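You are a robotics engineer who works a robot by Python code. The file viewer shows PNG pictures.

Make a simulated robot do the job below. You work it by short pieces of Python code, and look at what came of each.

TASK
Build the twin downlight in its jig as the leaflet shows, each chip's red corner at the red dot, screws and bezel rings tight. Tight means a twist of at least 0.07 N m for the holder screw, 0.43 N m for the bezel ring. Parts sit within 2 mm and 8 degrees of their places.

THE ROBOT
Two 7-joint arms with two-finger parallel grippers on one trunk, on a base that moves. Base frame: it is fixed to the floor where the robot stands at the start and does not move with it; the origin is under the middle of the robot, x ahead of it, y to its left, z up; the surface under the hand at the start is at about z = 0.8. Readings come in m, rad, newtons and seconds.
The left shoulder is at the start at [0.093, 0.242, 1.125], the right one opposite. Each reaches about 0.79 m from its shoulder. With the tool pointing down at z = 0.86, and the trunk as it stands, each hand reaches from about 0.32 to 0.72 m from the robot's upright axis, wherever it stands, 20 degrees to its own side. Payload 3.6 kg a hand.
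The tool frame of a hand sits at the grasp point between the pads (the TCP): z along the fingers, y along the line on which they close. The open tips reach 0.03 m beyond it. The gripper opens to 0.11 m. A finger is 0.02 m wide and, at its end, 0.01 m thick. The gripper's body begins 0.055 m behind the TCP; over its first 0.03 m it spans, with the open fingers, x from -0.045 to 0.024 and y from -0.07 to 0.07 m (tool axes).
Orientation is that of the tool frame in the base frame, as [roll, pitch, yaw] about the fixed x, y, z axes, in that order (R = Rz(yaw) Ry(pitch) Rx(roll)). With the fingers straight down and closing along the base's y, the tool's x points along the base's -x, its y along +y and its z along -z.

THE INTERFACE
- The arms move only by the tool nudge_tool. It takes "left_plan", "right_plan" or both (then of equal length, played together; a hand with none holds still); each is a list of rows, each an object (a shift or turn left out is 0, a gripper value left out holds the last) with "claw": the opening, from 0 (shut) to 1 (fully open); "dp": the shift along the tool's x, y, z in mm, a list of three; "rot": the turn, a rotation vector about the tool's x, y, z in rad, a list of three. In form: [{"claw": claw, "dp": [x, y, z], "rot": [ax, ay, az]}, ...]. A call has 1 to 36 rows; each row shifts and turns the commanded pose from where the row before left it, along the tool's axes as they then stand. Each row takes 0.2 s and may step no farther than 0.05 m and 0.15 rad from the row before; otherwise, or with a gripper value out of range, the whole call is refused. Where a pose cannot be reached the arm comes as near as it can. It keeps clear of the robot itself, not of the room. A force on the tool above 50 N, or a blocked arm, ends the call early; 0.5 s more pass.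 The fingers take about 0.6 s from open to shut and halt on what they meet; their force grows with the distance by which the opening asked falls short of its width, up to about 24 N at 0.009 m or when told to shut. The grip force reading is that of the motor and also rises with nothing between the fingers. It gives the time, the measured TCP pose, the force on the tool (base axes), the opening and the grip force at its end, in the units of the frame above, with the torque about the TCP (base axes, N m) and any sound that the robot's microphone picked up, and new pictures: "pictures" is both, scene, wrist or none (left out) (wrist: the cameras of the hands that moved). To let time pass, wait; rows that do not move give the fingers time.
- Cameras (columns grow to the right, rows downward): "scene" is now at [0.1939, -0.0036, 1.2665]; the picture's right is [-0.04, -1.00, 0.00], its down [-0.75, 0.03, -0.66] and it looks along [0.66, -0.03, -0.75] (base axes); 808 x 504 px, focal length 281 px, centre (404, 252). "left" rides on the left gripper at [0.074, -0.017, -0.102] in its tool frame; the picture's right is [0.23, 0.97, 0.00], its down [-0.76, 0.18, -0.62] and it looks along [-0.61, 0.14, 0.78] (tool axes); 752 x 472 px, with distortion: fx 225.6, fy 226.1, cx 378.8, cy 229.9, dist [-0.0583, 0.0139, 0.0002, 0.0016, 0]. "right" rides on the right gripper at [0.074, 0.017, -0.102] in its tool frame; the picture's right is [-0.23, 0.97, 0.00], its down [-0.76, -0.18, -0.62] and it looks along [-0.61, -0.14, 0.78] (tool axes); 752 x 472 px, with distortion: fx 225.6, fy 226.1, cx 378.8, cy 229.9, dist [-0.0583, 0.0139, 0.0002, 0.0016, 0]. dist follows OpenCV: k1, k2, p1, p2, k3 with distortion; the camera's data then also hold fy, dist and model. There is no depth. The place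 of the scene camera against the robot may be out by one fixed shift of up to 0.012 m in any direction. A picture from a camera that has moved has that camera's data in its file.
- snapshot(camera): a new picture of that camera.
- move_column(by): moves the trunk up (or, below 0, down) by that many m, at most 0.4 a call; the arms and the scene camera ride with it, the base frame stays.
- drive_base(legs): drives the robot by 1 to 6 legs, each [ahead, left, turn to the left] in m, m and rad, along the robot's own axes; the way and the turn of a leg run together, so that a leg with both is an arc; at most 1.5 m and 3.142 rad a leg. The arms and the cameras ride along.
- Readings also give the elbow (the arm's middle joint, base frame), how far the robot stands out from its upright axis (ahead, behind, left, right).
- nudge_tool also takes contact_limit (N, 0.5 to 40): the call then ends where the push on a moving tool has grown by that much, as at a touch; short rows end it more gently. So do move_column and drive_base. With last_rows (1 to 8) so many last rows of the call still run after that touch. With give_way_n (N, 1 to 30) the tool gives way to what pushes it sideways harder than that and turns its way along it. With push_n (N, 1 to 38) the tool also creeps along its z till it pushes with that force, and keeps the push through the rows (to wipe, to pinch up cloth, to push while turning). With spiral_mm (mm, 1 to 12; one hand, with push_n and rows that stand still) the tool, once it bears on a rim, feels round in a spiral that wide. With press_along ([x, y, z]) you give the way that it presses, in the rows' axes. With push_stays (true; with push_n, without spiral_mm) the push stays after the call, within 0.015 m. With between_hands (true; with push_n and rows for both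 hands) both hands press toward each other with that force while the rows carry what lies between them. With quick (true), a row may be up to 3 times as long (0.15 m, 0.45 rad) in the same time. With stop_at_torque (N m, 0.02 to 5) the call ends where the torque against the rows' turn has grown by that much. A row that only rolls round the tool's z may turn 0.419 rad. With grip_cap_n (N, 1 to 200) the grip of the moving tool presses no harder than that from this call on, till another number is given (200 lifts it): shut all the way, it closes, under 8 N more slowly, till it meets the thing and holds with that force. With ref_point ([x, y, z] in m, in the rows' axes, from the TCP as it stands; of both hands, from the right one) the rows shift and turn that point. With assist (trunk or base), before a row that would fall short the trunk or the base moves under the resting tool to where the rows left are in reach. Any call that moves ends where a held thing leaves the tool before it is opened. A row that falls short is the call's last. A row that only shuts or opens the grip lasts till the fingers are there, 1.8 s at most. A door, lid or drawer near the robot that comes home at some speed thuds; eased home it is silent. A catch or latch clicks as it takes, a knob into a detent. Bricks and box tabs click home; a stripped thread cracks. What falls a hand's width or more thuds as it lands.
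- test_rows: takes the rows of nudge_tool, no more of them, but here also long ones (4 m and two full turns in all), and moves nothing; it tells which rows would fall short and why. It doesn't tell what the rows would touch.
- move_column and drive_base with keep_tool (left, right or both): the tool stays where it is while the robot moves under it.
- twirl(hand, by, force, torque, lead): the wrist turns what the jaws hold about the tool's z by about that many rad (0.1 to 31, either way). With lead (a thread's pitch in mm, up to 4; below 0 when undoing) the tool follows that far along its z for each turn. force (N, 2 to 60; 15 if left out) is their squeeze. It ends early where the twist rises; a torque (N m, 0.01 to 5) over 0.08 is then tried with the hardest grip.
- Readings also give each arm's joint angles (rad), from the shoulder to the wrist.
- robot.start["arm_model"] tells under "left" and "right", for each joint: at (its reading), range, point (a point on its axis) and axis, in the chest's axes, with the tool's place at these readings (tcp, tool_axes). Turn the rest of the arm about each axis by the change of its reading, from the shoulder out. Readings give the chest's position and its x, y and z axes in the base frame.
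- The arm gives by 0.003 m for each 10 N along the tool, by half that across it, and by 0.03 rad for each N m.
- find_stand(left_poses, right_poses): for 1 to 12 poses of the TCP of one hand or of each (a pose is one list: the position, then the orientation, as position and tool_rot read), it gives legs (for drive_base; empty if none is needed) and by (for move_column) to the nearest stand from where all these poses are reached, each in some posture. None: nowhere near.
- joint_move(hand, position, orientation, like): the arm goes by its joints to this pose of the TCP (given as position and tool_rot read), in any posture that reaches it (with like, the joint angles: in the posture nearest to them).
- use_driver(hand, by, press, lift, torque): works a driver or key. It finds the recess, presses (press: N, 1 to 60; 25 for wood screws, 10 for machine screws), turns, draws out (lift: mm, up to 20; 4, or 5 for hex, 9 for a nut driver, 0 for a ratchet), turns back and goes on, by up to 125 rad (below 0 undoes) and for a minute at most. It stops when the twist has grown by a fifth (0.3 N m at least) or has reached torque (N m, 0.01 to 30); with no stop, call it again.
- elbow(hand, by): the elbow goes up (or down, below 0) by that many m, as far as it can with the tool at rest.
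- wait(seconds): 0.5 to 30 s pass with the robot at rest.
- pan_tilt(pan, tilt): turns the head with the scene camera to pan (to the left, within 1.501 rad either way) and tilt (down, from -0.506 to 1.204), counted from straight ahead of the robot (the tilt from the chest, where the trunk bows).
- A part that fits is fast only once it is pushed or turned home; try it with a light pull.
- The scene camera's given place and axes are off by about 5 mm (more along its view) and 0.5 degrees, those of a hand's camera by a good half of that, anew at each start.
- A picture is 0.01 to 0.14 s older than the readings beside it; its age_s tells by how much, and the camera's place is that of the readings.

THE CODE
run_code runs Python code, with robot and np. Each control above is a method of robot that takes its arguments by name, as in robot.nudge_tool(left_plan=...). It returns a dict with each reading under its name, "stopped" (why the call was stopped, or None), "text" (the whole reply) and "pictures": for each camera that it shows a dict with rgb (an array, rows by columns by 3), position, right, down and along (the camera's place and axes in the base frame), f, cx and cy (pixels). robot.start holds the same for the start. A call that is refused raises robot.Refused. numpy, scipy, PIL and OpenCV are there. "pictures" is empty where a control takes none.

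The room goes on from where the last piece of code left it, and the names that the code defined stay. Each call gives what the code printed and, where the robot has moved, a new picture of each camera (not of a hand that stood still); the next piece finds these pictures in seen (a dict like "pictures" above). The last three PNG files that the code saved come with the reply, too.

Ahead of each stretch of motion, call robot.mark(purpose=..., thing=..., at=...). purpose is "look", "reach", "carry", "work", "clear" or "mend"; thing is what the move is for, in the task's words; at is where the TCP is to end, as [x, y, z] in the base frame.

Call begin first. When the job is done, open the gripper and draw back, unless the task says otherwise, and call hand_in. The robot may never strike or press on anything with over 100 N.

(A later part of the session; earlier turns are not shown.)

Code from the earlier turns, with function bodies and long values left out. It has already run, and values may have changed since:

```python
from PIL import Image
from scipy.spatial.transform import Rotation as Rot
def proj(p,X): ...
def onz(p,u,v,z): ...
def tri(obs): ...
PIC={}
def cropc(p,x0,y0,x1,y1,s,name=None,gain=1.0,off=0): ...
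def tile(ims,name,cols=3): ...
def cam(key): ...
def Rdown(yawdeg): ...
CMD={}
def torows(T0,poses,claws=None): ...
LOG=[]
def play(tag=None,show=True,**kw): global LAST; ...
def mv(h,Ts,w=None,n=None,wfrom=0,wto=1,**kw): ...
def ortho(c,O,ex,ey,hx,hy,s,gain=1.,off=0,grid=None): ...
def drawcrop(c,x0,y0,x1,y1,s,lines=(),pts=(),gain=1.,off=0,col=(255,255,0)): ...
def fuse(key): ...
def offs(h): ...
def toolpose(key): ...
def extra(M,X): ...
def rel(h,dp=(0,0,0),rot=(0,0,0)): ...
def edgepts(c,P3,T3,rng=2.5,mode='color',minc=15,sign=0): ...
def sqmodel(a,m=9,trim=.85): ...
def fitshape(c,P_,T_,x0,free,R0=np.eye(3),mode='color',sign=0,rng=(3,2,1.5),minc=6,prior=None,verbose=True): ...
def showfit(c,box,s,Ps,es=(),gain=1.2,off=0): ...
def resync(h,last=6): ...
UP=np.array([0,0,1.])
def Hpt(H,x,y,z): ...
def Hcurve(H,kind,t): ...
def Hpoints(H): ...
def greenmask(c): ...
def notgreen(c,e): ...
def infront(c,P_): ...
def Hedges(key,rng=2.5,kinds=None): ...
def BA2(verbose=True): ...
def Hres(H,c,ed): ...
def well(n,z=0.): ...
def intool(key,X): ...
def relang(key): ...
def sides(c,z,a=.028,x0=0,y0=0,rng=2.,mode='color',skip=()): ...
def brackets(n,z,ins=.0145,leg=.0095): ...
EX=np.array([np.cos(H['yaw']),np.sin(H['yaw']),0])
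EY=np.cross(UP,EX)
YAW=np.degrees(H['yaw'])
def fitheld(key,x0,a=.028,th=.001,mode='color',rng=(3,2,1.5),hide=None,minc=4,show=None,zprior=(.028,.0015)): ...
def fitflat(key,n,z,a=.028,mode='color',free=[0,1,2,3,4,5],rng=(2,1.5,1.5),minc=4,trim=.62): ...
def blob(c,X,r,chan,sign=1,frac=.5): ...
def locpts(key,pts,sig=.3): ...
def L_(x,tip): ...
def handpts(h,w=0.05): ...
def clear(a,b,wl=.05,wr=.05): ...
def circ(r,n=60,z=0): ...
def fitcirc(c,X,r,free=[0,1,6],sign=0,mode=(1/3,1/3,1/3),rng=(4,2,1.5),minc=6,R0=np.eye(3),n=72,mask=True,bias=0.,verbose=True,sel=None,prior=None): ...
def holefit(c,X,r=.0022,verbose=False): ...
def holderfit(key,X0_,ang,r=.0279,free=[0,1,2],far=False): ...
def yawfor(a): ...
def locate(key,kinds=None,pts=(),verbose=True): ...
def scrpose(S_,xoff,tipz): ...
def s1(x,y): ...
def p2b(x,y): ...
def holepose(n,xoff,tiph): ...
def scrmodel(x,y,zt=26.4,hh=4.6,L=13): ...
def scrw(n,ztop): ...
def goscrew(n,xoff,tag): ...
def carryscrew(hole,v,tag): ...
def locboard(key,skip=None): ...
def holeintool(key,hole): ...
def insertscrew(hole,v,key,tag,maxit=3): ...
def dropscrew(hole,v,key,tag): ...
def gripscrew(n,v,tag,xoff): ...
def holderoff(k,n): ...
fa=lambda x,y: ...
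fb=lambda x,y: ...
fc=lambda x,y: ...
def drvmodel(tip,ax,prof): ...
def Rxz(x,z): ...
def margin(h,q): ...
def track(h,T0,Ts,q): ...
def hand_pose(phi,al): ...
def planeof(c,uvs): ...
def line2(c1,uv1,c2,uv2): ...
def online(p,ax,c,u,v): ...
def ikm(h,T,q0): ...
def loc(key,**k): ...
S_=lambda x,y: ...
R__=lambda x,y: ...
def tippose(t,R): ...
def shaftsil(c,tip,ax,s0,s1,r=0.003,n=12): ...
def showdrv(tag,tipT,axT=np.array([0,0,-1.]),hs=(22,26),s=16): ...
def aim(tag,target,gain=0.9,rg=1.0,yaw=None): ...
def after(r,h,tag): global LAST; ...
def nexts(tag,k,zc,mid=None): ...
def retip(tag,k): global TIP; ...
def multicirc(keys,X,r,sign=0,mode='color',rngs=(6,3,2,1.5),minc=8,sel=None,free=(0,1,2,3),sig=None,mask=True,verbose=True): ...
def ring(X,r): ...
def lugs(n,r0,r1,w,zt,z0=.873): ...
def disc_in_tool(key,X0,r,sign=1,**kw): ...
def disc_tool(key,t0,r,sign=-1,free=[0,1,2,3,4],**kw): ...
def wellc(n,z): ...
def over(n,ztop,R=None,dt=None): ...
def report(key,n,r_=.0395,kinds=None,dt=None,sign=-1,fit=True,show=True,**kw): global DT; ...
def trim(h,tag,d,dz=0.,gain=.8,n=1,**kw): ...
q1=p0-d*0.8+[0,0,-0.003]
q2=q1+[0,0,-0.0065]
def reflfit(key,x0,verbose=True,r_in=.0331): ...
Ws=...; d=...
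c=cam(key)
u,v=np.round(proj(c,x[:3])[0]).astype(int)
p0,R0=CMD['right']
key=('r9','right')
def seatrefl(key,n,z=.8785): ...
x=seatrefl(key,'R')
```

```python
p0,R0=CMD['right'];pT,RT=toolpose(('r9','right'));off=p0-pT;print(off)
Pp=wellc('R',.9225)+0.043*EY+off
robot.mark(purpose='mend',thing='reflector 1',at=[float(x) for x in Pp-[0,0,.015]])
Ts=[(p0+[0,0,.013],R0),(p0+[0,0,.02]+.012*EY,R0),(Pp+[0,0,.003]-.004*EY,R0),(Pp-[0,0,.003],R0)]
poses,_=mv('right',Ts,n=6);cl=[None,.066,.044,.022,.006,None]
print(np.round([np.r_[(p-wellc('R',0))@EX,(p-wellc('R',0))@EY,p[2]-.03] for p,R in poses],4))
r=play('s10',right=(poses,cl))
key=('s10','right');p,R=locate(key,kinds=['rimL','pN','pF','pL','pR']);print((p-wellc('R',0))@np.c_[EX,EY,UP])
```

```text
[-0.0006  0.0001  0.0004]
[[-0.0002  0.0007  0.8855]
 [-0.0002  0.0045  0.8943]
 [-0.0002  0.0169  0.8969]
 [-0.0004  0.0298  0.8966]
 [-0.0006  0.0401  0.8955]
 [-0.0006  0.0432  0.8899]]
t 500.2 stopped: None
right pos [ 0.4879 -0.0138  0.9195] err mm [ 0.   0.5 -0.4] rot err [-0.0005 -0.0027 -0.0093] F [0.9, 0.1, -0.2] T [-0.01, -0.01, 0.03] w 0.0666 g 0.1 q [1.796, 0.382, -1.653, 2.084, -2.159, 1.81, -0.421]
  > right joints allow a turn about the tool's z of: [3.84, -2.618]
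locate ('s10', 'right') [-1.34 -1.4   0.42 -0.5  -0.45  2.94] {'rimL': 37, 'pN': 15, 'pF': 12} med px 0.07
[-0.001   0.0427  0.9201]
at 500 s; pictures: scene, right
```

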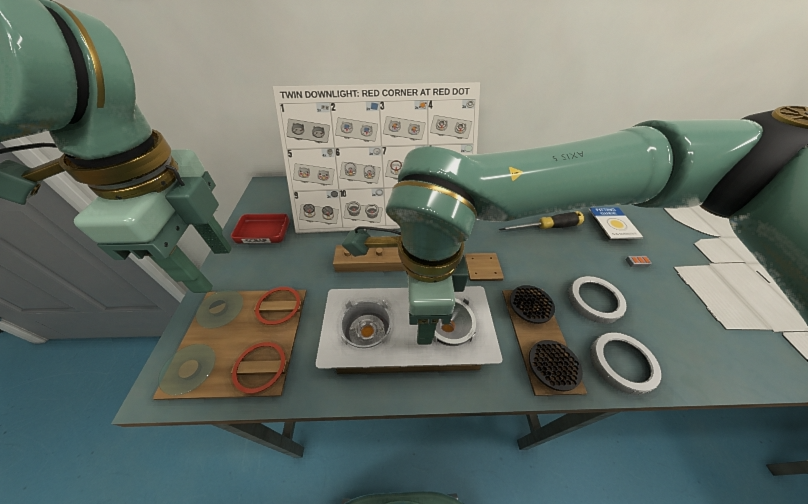

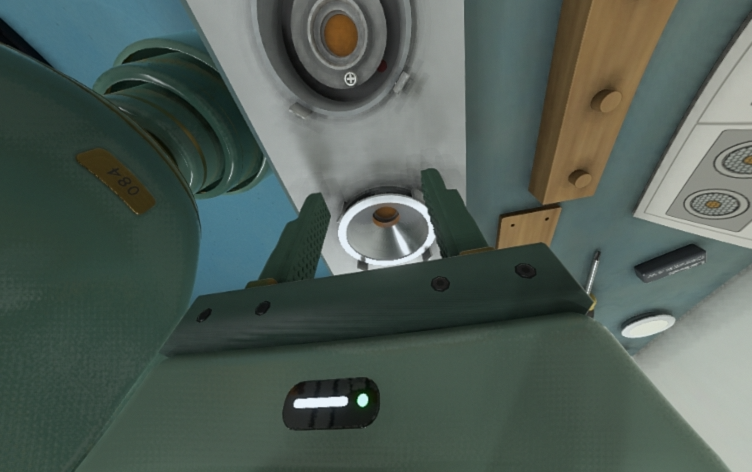

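```python
print(r['text'])
s_=robot.snapshot(camera='right');print({k:v for k,v in s_.items() if k!='pictures'})
p_=s_['pictures']['right'];Image.fromarray(cropc(p_,270,130,500,300,6,gain=1.2)).save('a.png')
print(torows(LOG[-2][1]['right'],poses,cl))
```

```text
time: 500.2
left_position: [0.4563, 0.2515, 1.0178]
left_tool_rot: [3.136, 0.0, 1.772]
left_contact_force: [0.3, -0.3, -0.3]
left_wrist_torque: [0.02, -0.02, 0.0]
left_gripper_width: 0.0502
left_grip_force: 0.0
left_joint angles: [1.888, 0.969, -1.414, 2.199, 2.517, -2.152, 0.424]
left_elbow: [0.2888, 0.4793, 1.1542]
right_position: [0.4879, -0.0138, 0.9195]
right_tool_rot: [3.139, 0.001, 1.757]
right_contact_force: [0.9, 0.1, -0.2]
right_wrist_torque: [-0.01, -0.01, 0.03]
right_gripper_width: 0.0666
right_grip_force: 0.1
right_joint angles: [1.796, 0.382, -1.653, 2.084, -2.159, 1.81, -0.421]
right_elbow: [0.5527, -0.297, 1.1325]
right joints allow a turn about the tool's z of: [3.84, -2.618]
trunk travel left (down, up): [-0.245, 0.519]
robot x, y, heading: [0.1023, -0.0501, 0.209]
stands out: [0.464, 0.324, 0.548, 0.388]
chest position: [0.1733, -0.0355, 1.1326]
chest axes: [[0.9591, 0.1981, -0.2023], [-0.2023, 0.9793, -0.0001], [0.1981, 0.041, 0.9793]]
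head pan, tilt: [-0.042, 0.85]
{'stopped': None, 'text': 'taken', 'taken': ''}
[{'dp': [0.0, 0.0, -8.579162324933831], 'rot': [0.0, 0.0, 0.0]}, {'dp': [3.8830440719960806, 0.008109253062081505, -8.791461710004445], 'rot': [0.0, 0.0, 0.0], 'claw': 0.6}, {'dp': [12.408618140401474, -0.048328012160794645, -2.610753148926892], 'rot': [0.0, 0.0, 0.0], 'claw': 0.39999999999999997}, {'dp': [12.873977911460884, -0.20529813928972956, 0.2887316038044929], 'rot': [0.0, 0.0, 0.0], 'claw': 0.19999999999999998}, {'dp': [10.275198591292957, -0.12590923662128825, 1.0548611937877261], 'rot': [0.0, 0.0, 0.0], 'claw': 0.05454545454545455}, {'dp': [3.1436831105951972, 0.002735636374481615, 5.595930516103964], 'rot': [0.0, 0.0, 0.0]}]
at 502 s; pictures: a.png
```

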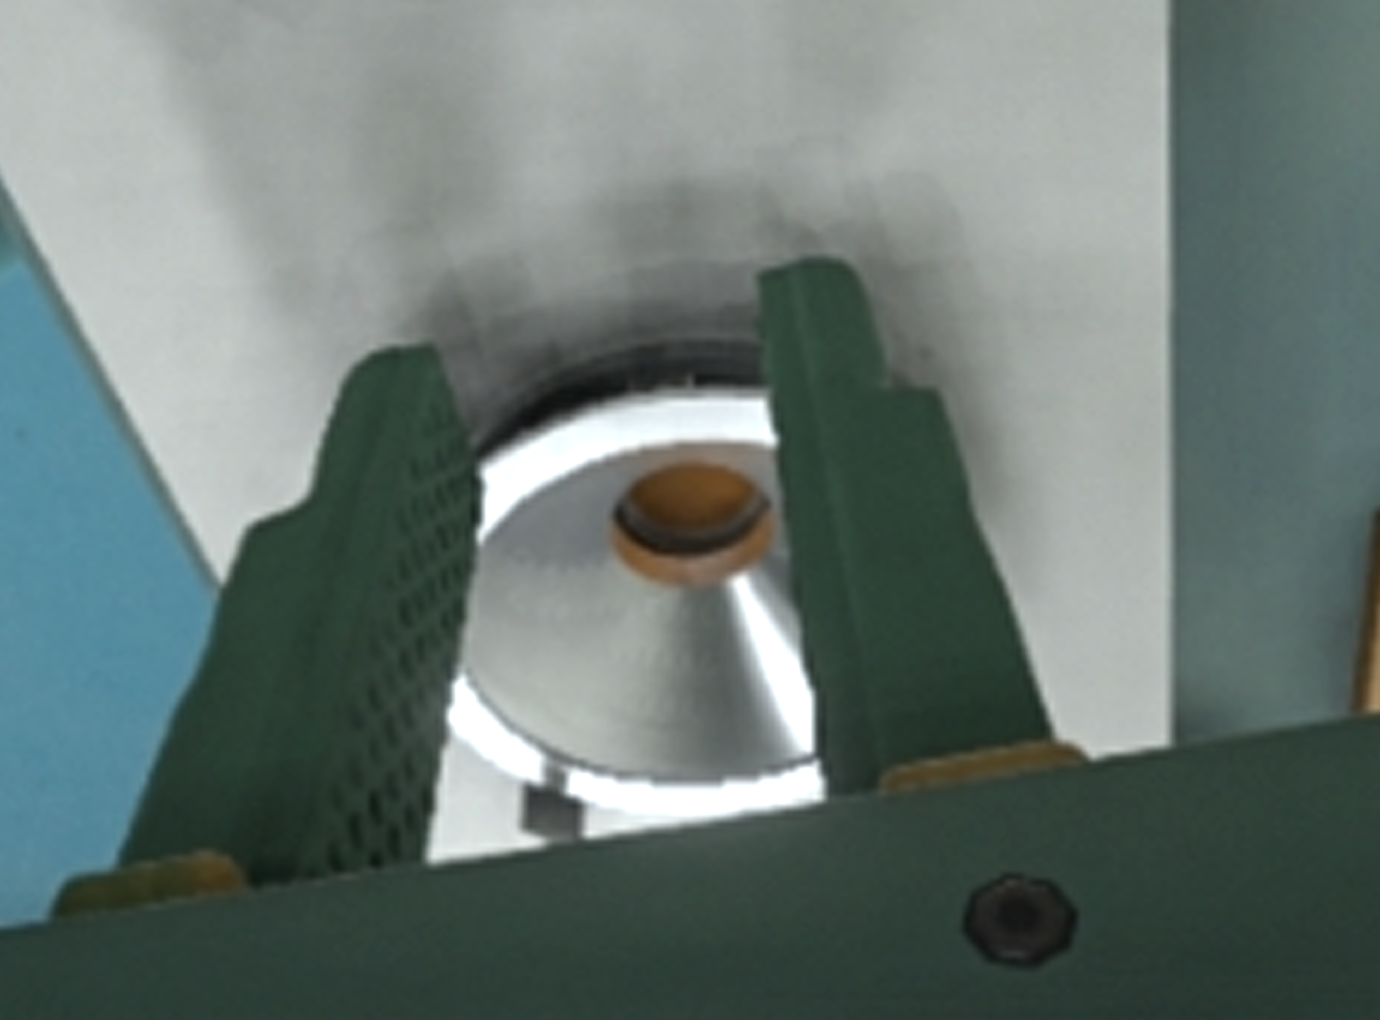

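```python
p0,R0=CMD['right']
r=play('s11',right=([(p0,R0)],[0.004]),grip_cap_n=200)
if r['right_gripper_width']<0.008:
    q=[(p0-[0,0,z*1e-3],R0) for z in(4,6,8,10,12,13)]
    r=play('s12',right=(q,None),contact_limit=4)
    key=('s12','right');p,R=locate(key,kinds=['rimL','pN','pF','pL','pR']);print((p-wellc('R',0))@np.c_[EX,EY,UP])
    tile([cropc(cam(key),290,140,480,290,6,gain=1.2),cropc(cam(('s12','scene')),410,290,490,355,10,gain=1.1)],'a.png',1)
```

```text
t 505.0 stopped: None
right pos [ 0.4874 -0.0144  0.9191] err mm [-0.5 -0.1 -0.8] rot err [-0.004  -0.0002 -0.0033] F [-0.2, -0.1, 0.5] T [-0.01, 0.0, -0.02] w 0.0037 g 0.0 q [1.798, 0.379, -1.655, 2.077, -2.152, 1.81, -0.428]
  > right joints allow a turn about the tool's z of: [3.84, -2.618]
t 507.0 stopped: stopped in row 6 (right hand): the force on the tool changed by as much as was asked; the commanded pose now lies on the row's line, as far along as the tool got
right pos [ 0.4875 -0.0132  0.9077] err mm [-0.4  1.1  0.8] rot err [-0.004  -0.0002 -0.0033] F [-1.5, -0.4, 0.9] T [-0.03, 0.01, -0.02] w 0.0036 g 0.1 q [1.777, 0.375, -1.672, 2.07, -2.173, 1.792, -0.421]
  > right joints allow a turn about the tool's z of: [3.84, -2.793]
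  > stopped in row 6 (right hand): the force on the tool changed by as much as was asked; the commanded pose now lies on the row's line, as far along as the tool got
!! CMD resynced
locate ('s12', 'right') [-0.84 -0.96  0.15 -0.44  0.03  1.63] {'rimL': 35, 'pN': 13, 'pF': 16} med px 0.07
[-0.0005  0.0441  0.9084]
at 507 s; pictures: scene, right, a.png
```

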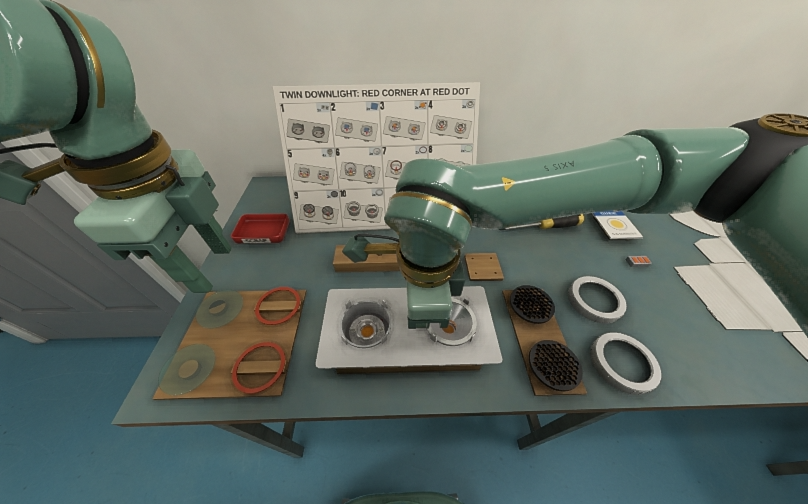

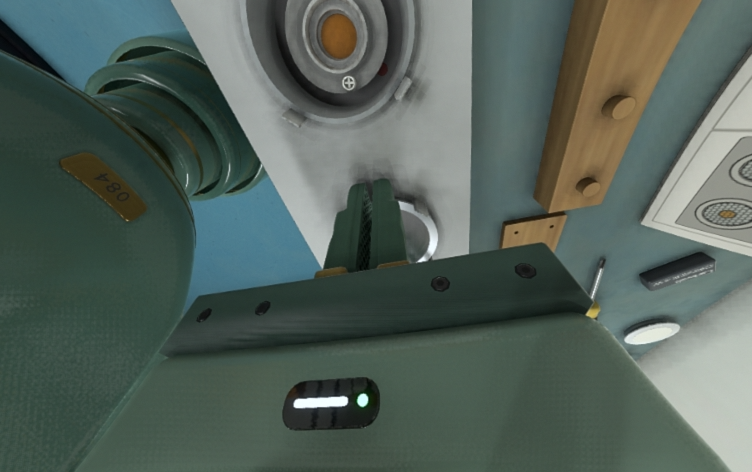

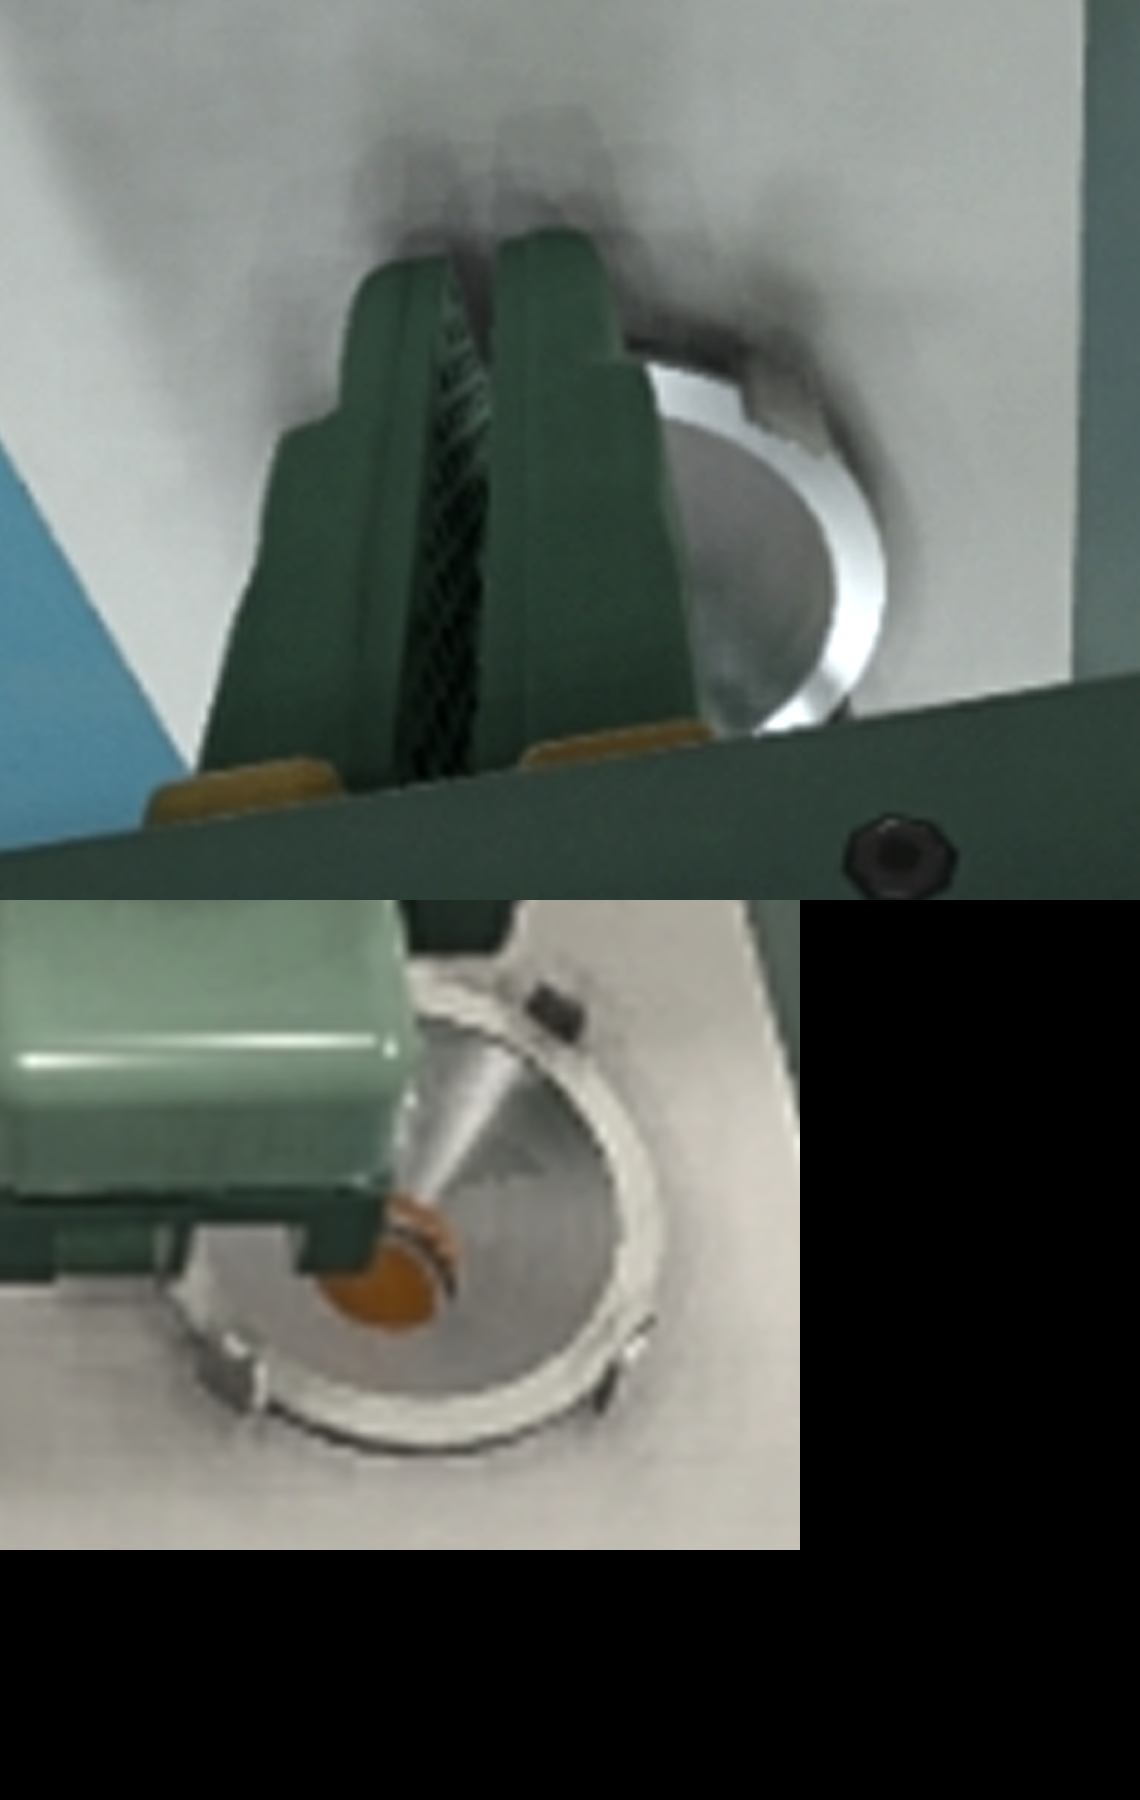

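```python
loc(('s12','scene'),kinds=['rimL','pN','pF','pL','pR'])
L=[ring(wellc('R',.8783),.0394),ring(wellc('R',.8783),.0331),ring(wellc('R',.8579),.0119)]
tile([drawcrop(cam(('s12','right')),370,180,460,270,9,lines=L,gain=1.2),drawcrop(cam(('s12','scene')),415,290,490,355,12,lines=L,gain=1.1)],'a.png',2)
X2=np.array([1.03,-.53,.8265]);ims=[]
K2=[('x1','scene'),('z8','scene'),('x0','left'),('y1','right'),('r1','right'),('start','scene'),('A','scene'),('start','left')]
for k in K2:
    fuse(k);c=cam(k);u,v=np.round(proj(c,X2)[0]).astype(int);print(k,u-30,v-24,c['position'])
    ims.append(drawcrop(c,u-30,v-24,u+30,v+24,8,lines=[ring(X2,.0395)],gain=1.1))
tile(ims,'b.png',4)
```

```text
locate ('s12', 'scene') [ 0.11 -0.29 -0.19 -0.75  0.55  0.46] {'rimL': 62, 'pN': 25, 'pF': 19, 'pL': 12, 'pR': 12} med px 0.09
('x1', 'scene') 606 156 [ 0.2846 -0.0181  1.2642]
('z8', 'scene') 603 155 [ 0.2838 -0.0182  1.2668]
('x0', 'left') 51 283 [0.4448 0.2873 1.1569]
('y1', 'right') 236 233 [ 0.5902 -0.2725  1.0734]
('r1', 'right') 563 303 [ 0.7563 -0.243   0.9683]
('start', 'scene') 526 117 [ 0.1859 -0.0056  1.2643]
('A', 'scene') 605 155 [ 0.2846 -0.0177  1.264 ]
('start', 'left') 60 246 [0.3697 0.1925 1.2409]
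at 507 s; pictures: a.png, b.png
```

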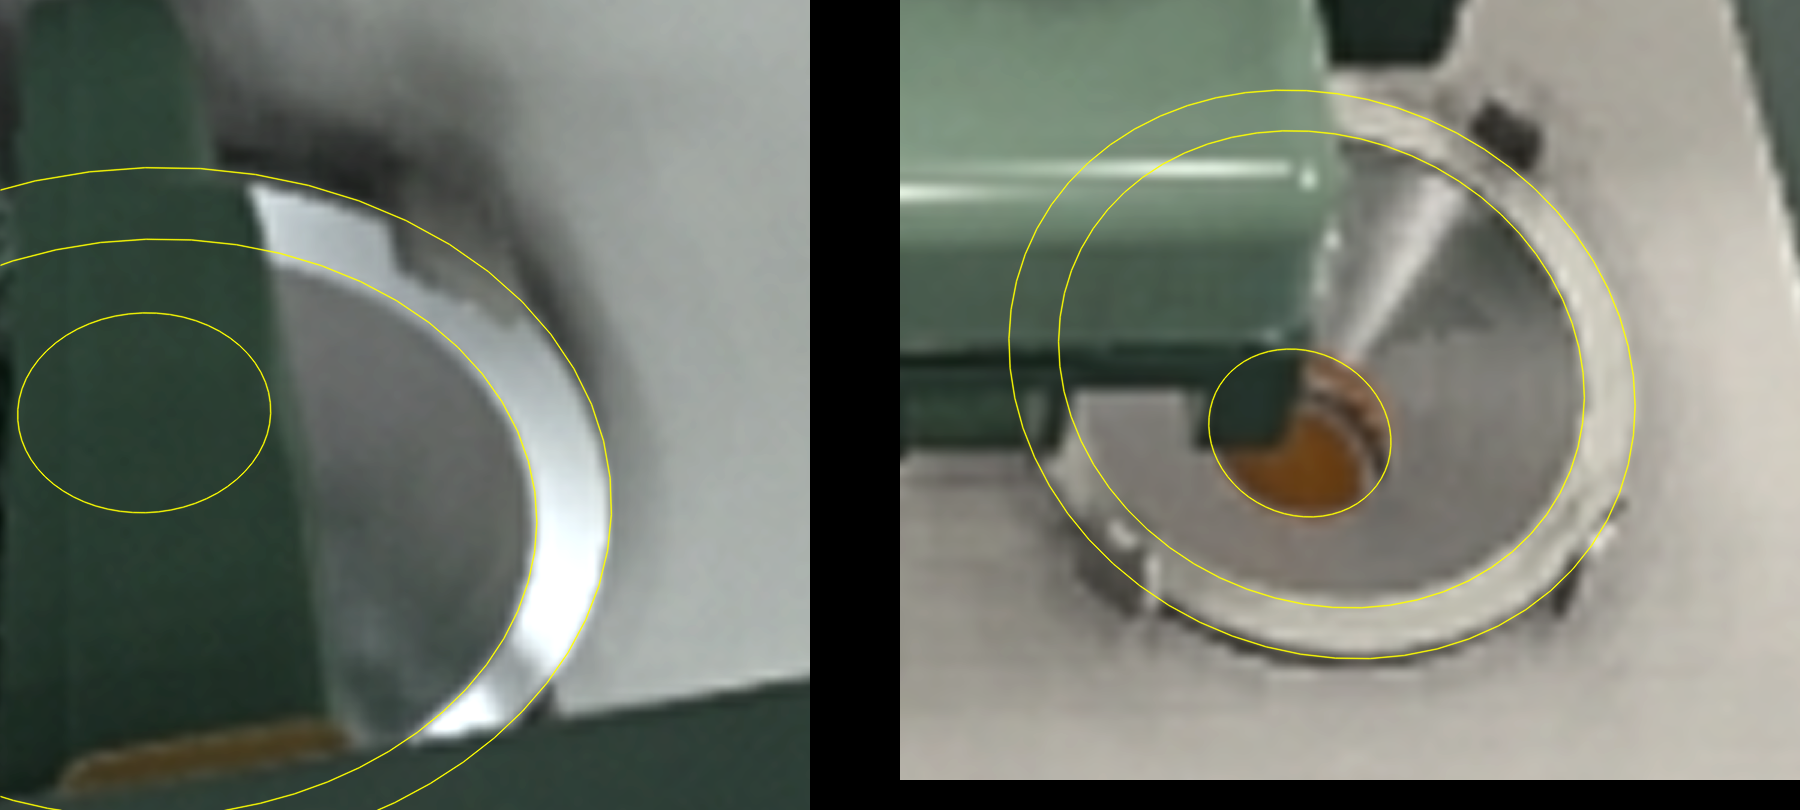

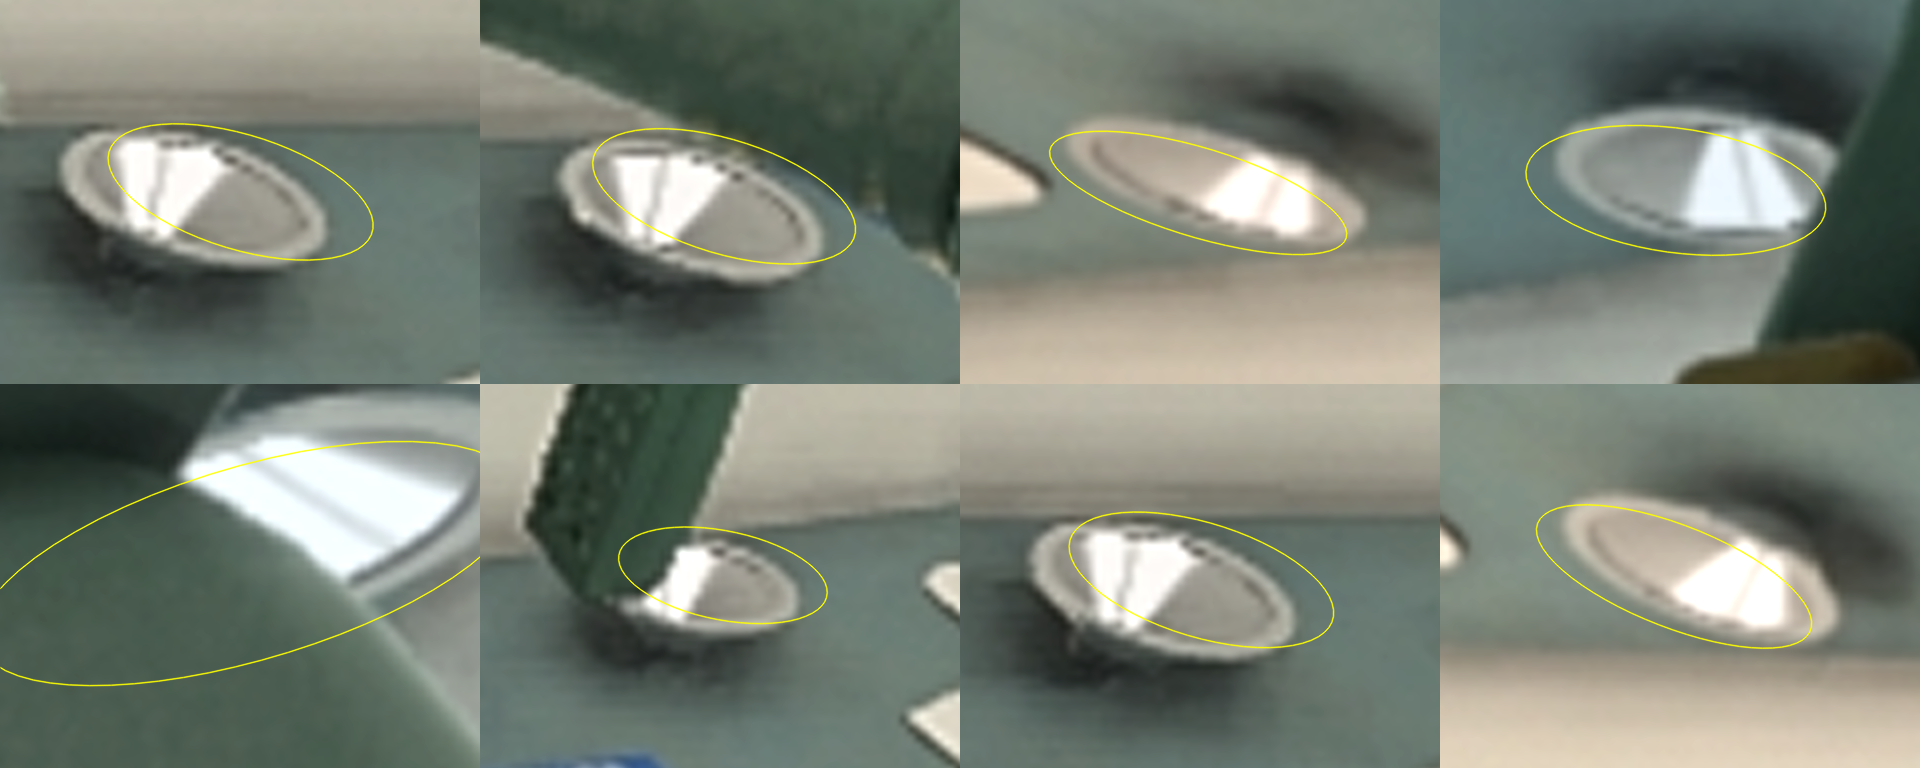

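```python
X2=onz(cam(('x1','scene')),606+193/8,156+198/8,.8265);print(X2)
x2,cs_=multicirc([('x1','scene'),('z8','scene'),('x0','left'),('y1','right'),('A','scene')],X2,.0395,sign=1,mode=(1/3,1/3,1/3),rngs=(3,2,1.5),free=(0,1))
REF2=x2[:3]
B0=np.array([0.1023,-0.0501,0])
print('in table frame from base',(REF2-B0)@EX,(REF2-B0)@EY)
G2=REF2+[0,0,.0255]
def rpy(R): return [float(a) for a in Rot.from_matrix(R).as_euler('xyz')]
for yaw in(YAW,YAW-90):
    fs=robot.find_stand(right_poses=[[float(a) for a in G2]+rpy(Rdown(yaw)),[float(a) for a in G2+[0,0,.06]]+rpy(Rdown(yaw))]);print(fs['text'])
cs=cam(('z8','scene'))
print('edge',[np.round((onz(cs,u,v,.802)-B0)@np.c_[EX,EY],3) for u,v in((113,424),(600,409),(800,404))])
print('far edge',[np.round((onz(cs,u,v,.802)-B0)@np.c_[EX,EY],3) for u,v in((252,177),(520,174))])
print('feet',[np.round((onz(cs,u,v,0)-B0)@np.c_[EX,EY],3) for u,v in((302,455),(520,447),(770,470))])
print('white disc',onz(cam(('y1','scene')),573,183,.81))
for k in('start','A'):
    Image.fromarray(PIC[(k,'scene')]['rgb']).resize((1616,1008),Image.BICUBIC).save(k+'s.png')
```

```text
[ 1.0216 -0.513   0.8265]
circle [1021.42 -515.04  826.5    39.5 ] [69, 62, 66, 42, 69] med px 0.18
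in table frame from base 0.8112994024168568 -0.6346245121129065
legs: [[0.15, -0.225, 0.0], [0.0, 0.0, 0.524]]
by: 0.0
legs: [[0.15, -0.225, 0.0], [0.0, 0.0, 0.524]]
by: 0.0
edge [array([0.276, 0.404]), array([ 0.274, -0.301]), array([ 0.272, -0.607])]
far edge [array([0.885, 0.404]), array([ 0.885, -0.368])]
feet [array([0.314, 0.356]), array([ 0.313, -0.451]), array([ 0.218, -1.331])]
white disc [ 1.0121 -0.3725  0.81  ]
at 507 s; pictures: scene, starts.png, As.png
```

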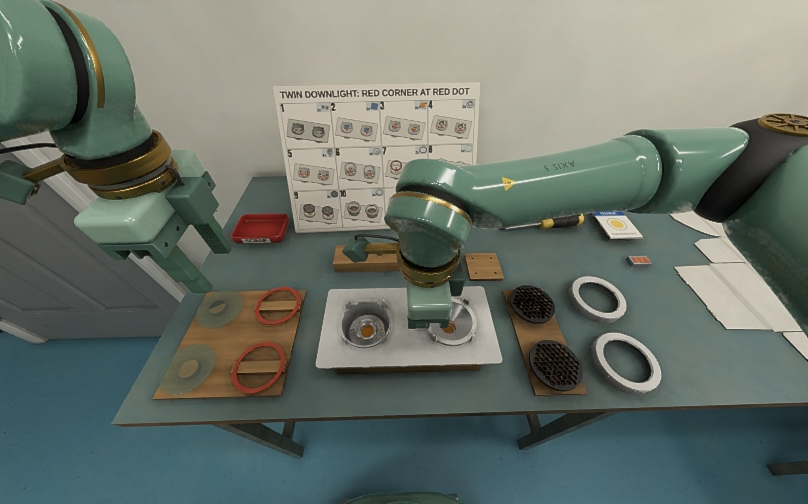

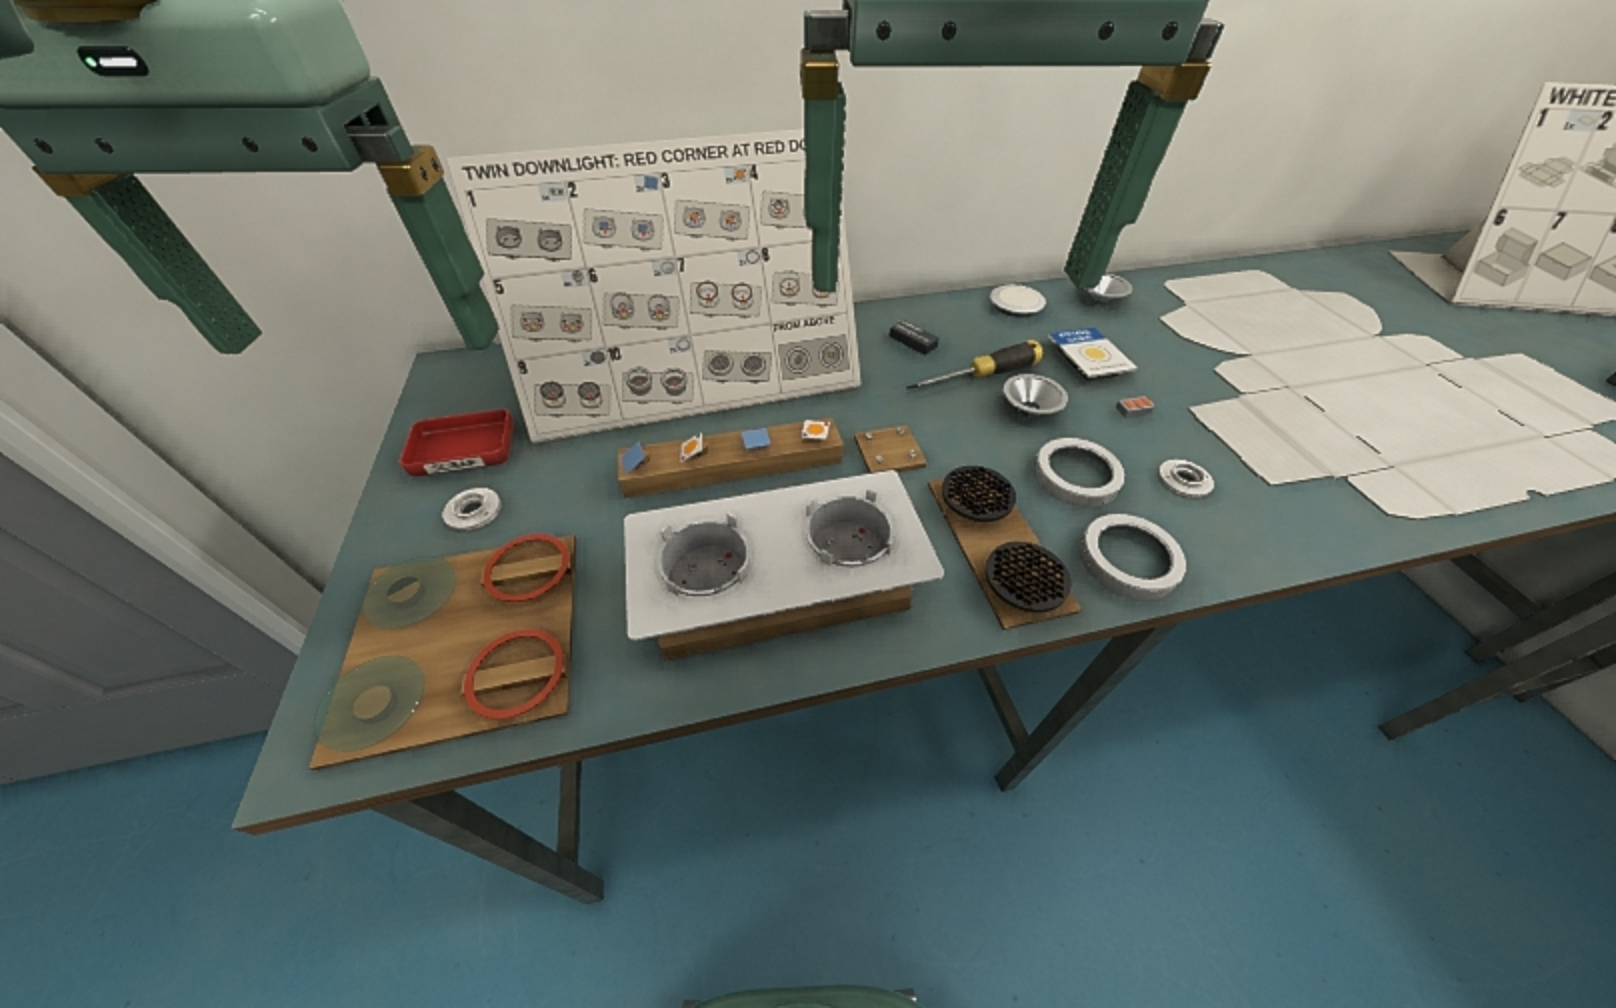

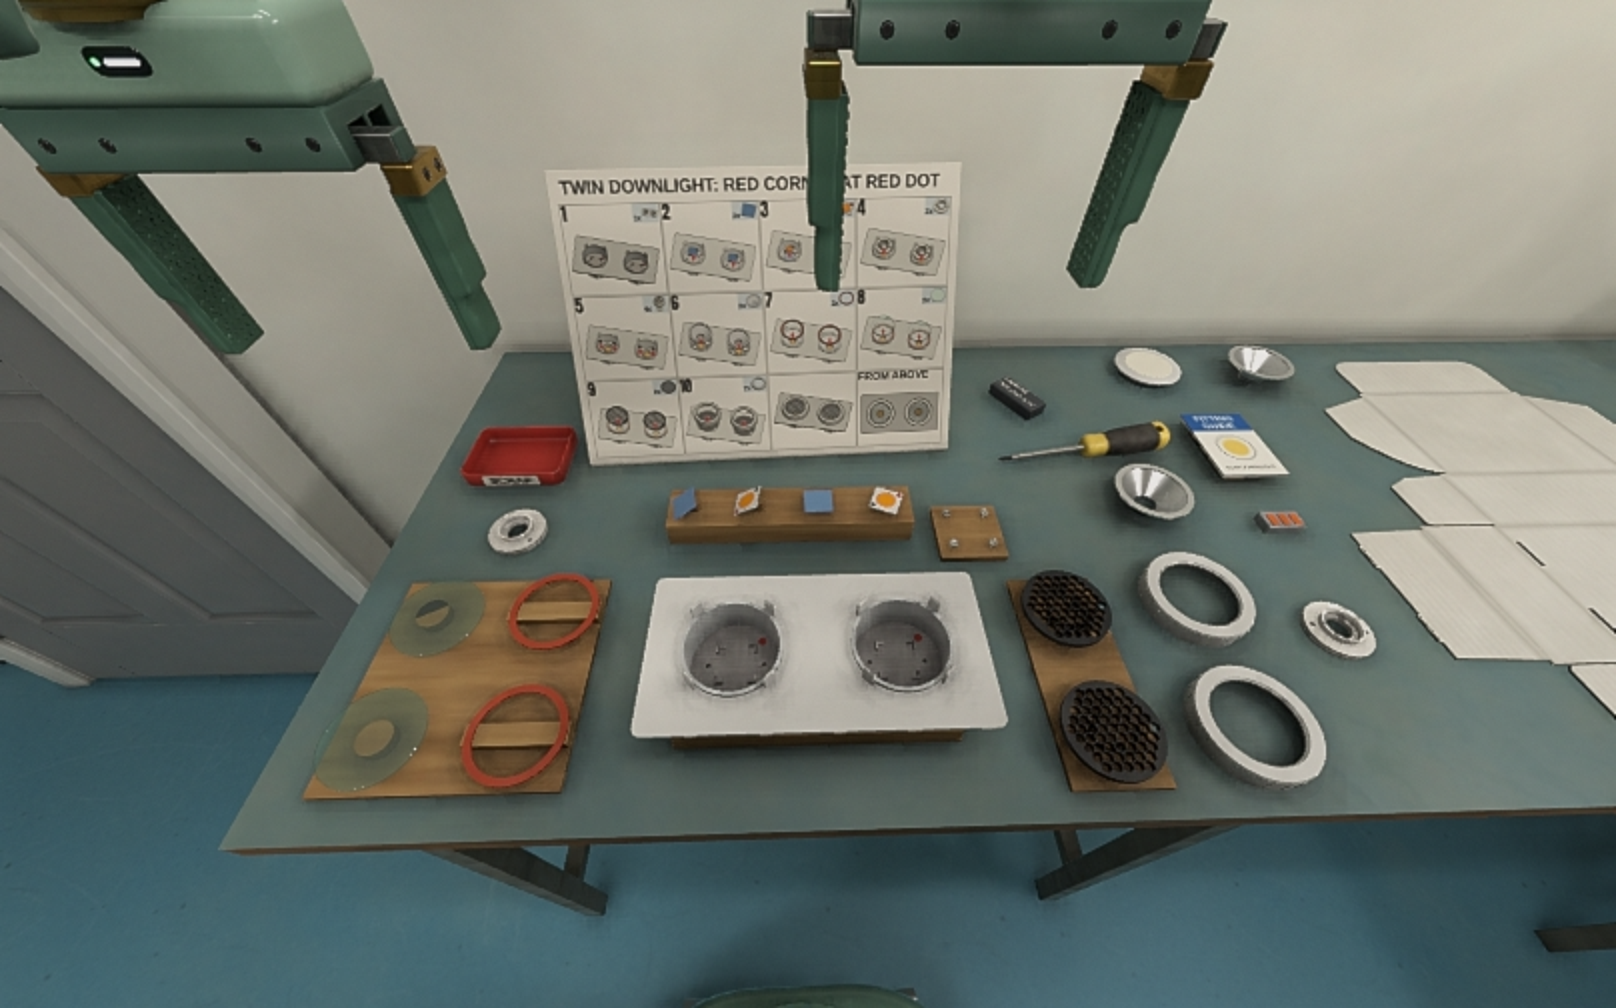

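```python
def grid3(c,z,ex=(-.4,.4),ey=(-.5,.5),st=.1):
    L=[]
    for a in np.arange(ex[0],ex[1]+1e-6,st): L.append(np.array([B0+a*EX+b*EY+z*UP for b in np.linspace(*ey,20)]))
    for b in np.arange(ey[0],ey[1]+1e-6,st): L.append(np.array([B0+a*EX+b*EY+z*UP for a in np.linspace(*ex,20)]))
    return L
ims=[]
for k in(('z8','left'),('z1','left'),('y9','left'),('r4','right'),('y3','left'),('z4','left')):
    c=cam(k);print(k,np.round((c['position']-B0)@np.c_[EX,EY,UP],3))
    u,v=np.round(proj(c,B0+.12*EX+.5*UP)[0]).astype(int)
    ims.append(drawcrop(c,u-110,v-110,u+110,v+110,3,gain=1.5,pts=[B0+a*EX+z*UP for a in(.1,.2) for z in (0,.3,.8)]))
tile(ims,'a.png',3)
```

```text
('z8', 'left') [0.388 0.298 1.125]
('z1', 'left') [ 0.363 -0.13   1.14 ]
('y9', 'left') [0.392 0.014 1.146]
('r4', 'right') [ 0.41  -0.01   1.021]
('y3', 'left') [ 0.378 -0.005  1.141]
('z4', 'left') [ 0.373 -0.178  1.138]
at 507 s; pictures: a.png
```

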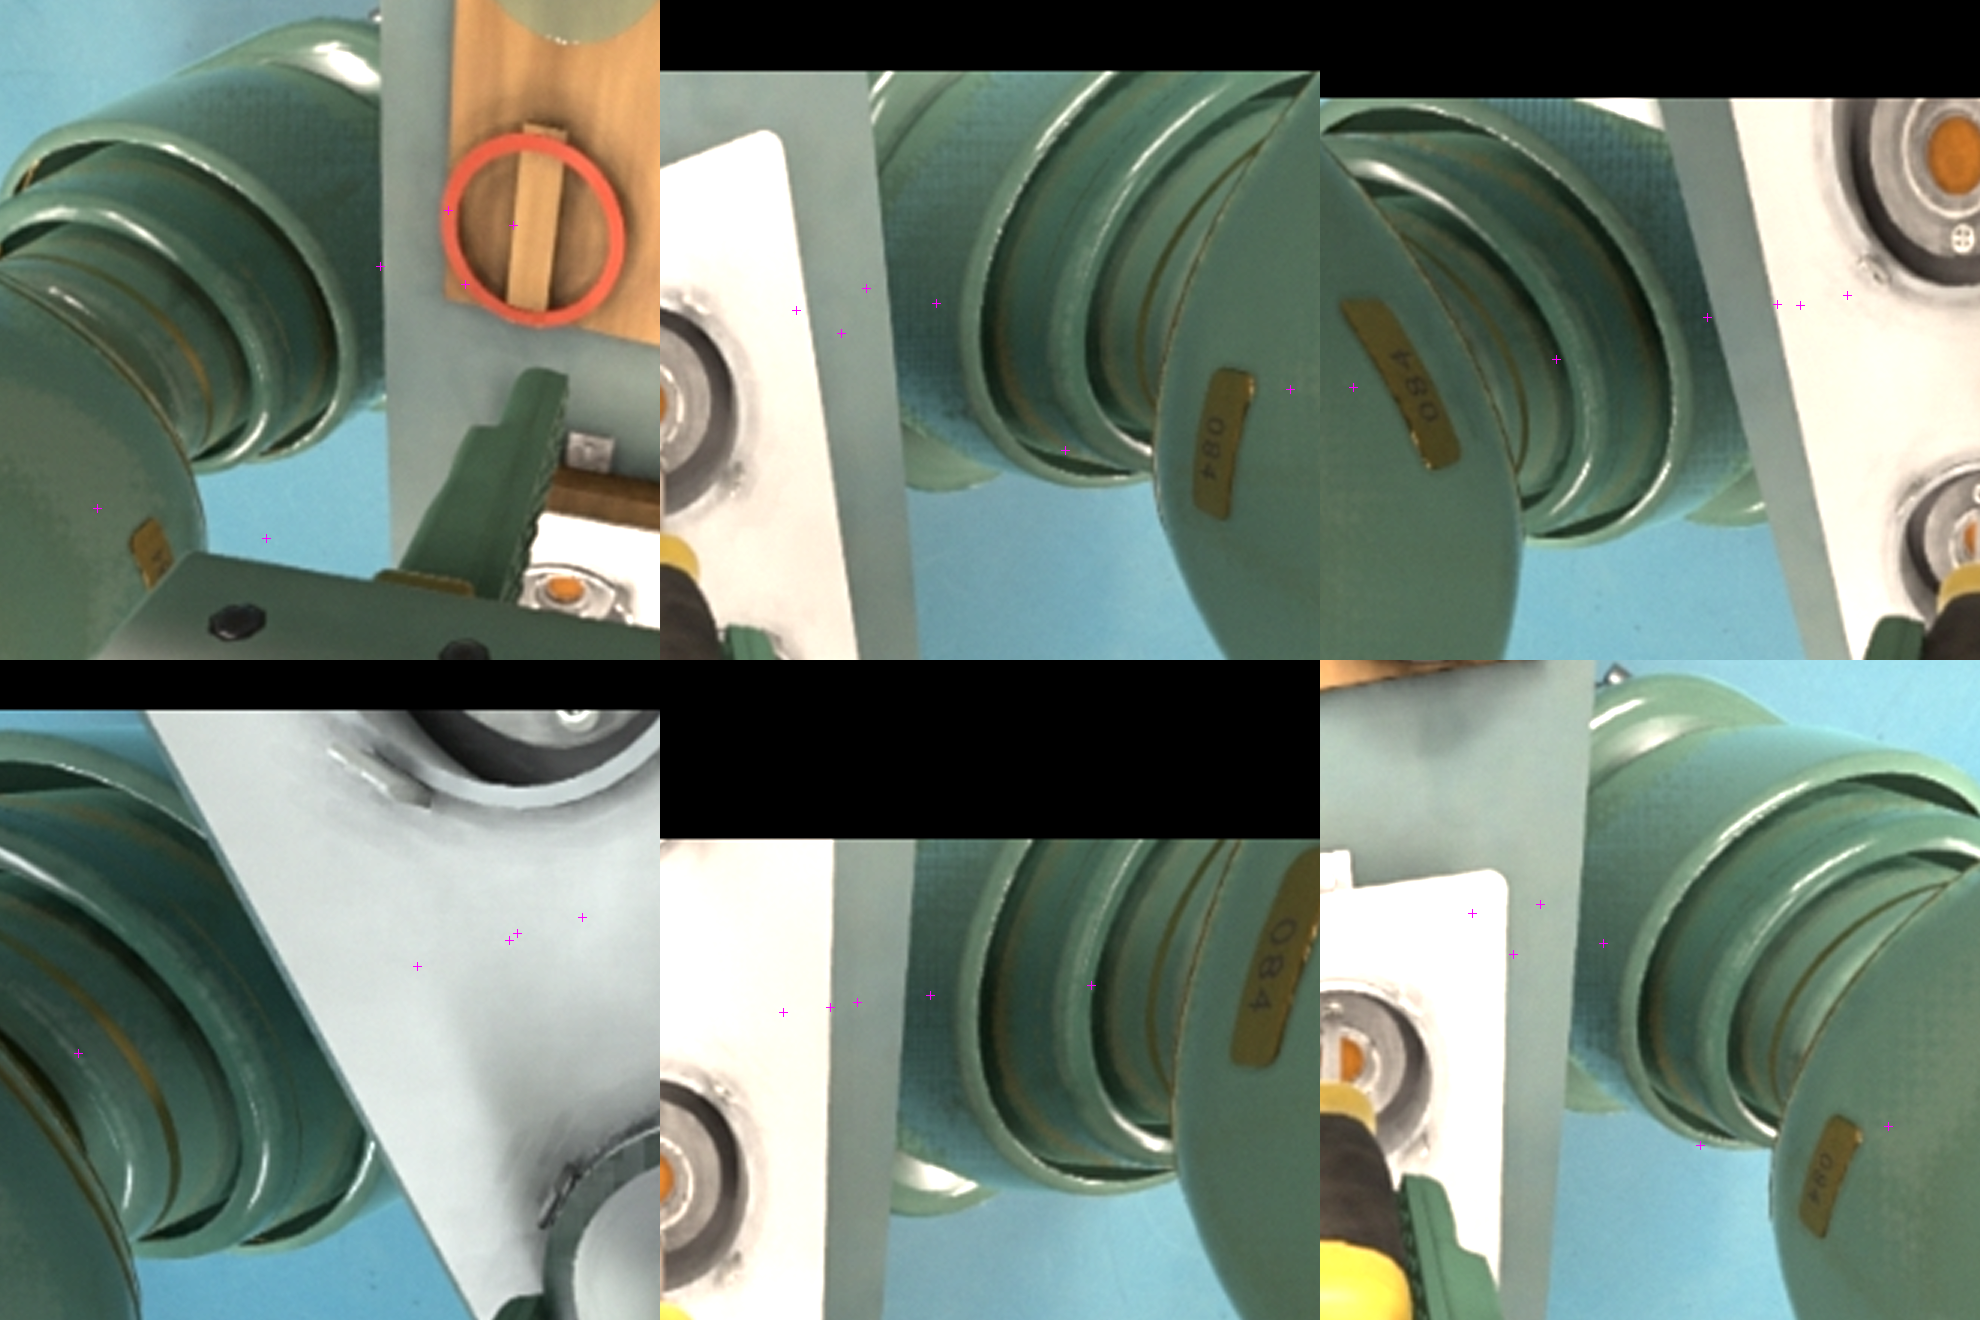

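```python
ims=[]
for k in(('y2','left'),('z3','left'),('z8','scene'),('z8','left'),('z4','left'),('z5','left')):
    c=cam(k);ims.append(ortho(c,B0+.1*UP+.1*EX,EX,EY,330,330,1,gain=1.5,grid=100))
tile(ims,'a.png',3)
obs=[(cam(('z1','left')),569,124),(cam(('y9','left')),183,95),(cam(('r4','right')),58,135),(cam(('z4','left')),546,186),(cam(('y3','left')),591,37)]
X,e=tri(obs);print((X-B0)@np.c_[EX,EY,UP],e)
```

```text
[0.1559 0.0003 0.8452] [array([-0.5,  1.6]), array([-1.9,  0.7]), array([7.4, 5.4]), array([-1. , -0.7]), array([-1.6,  4.5])]
at 507 s; pictures: a.png
```

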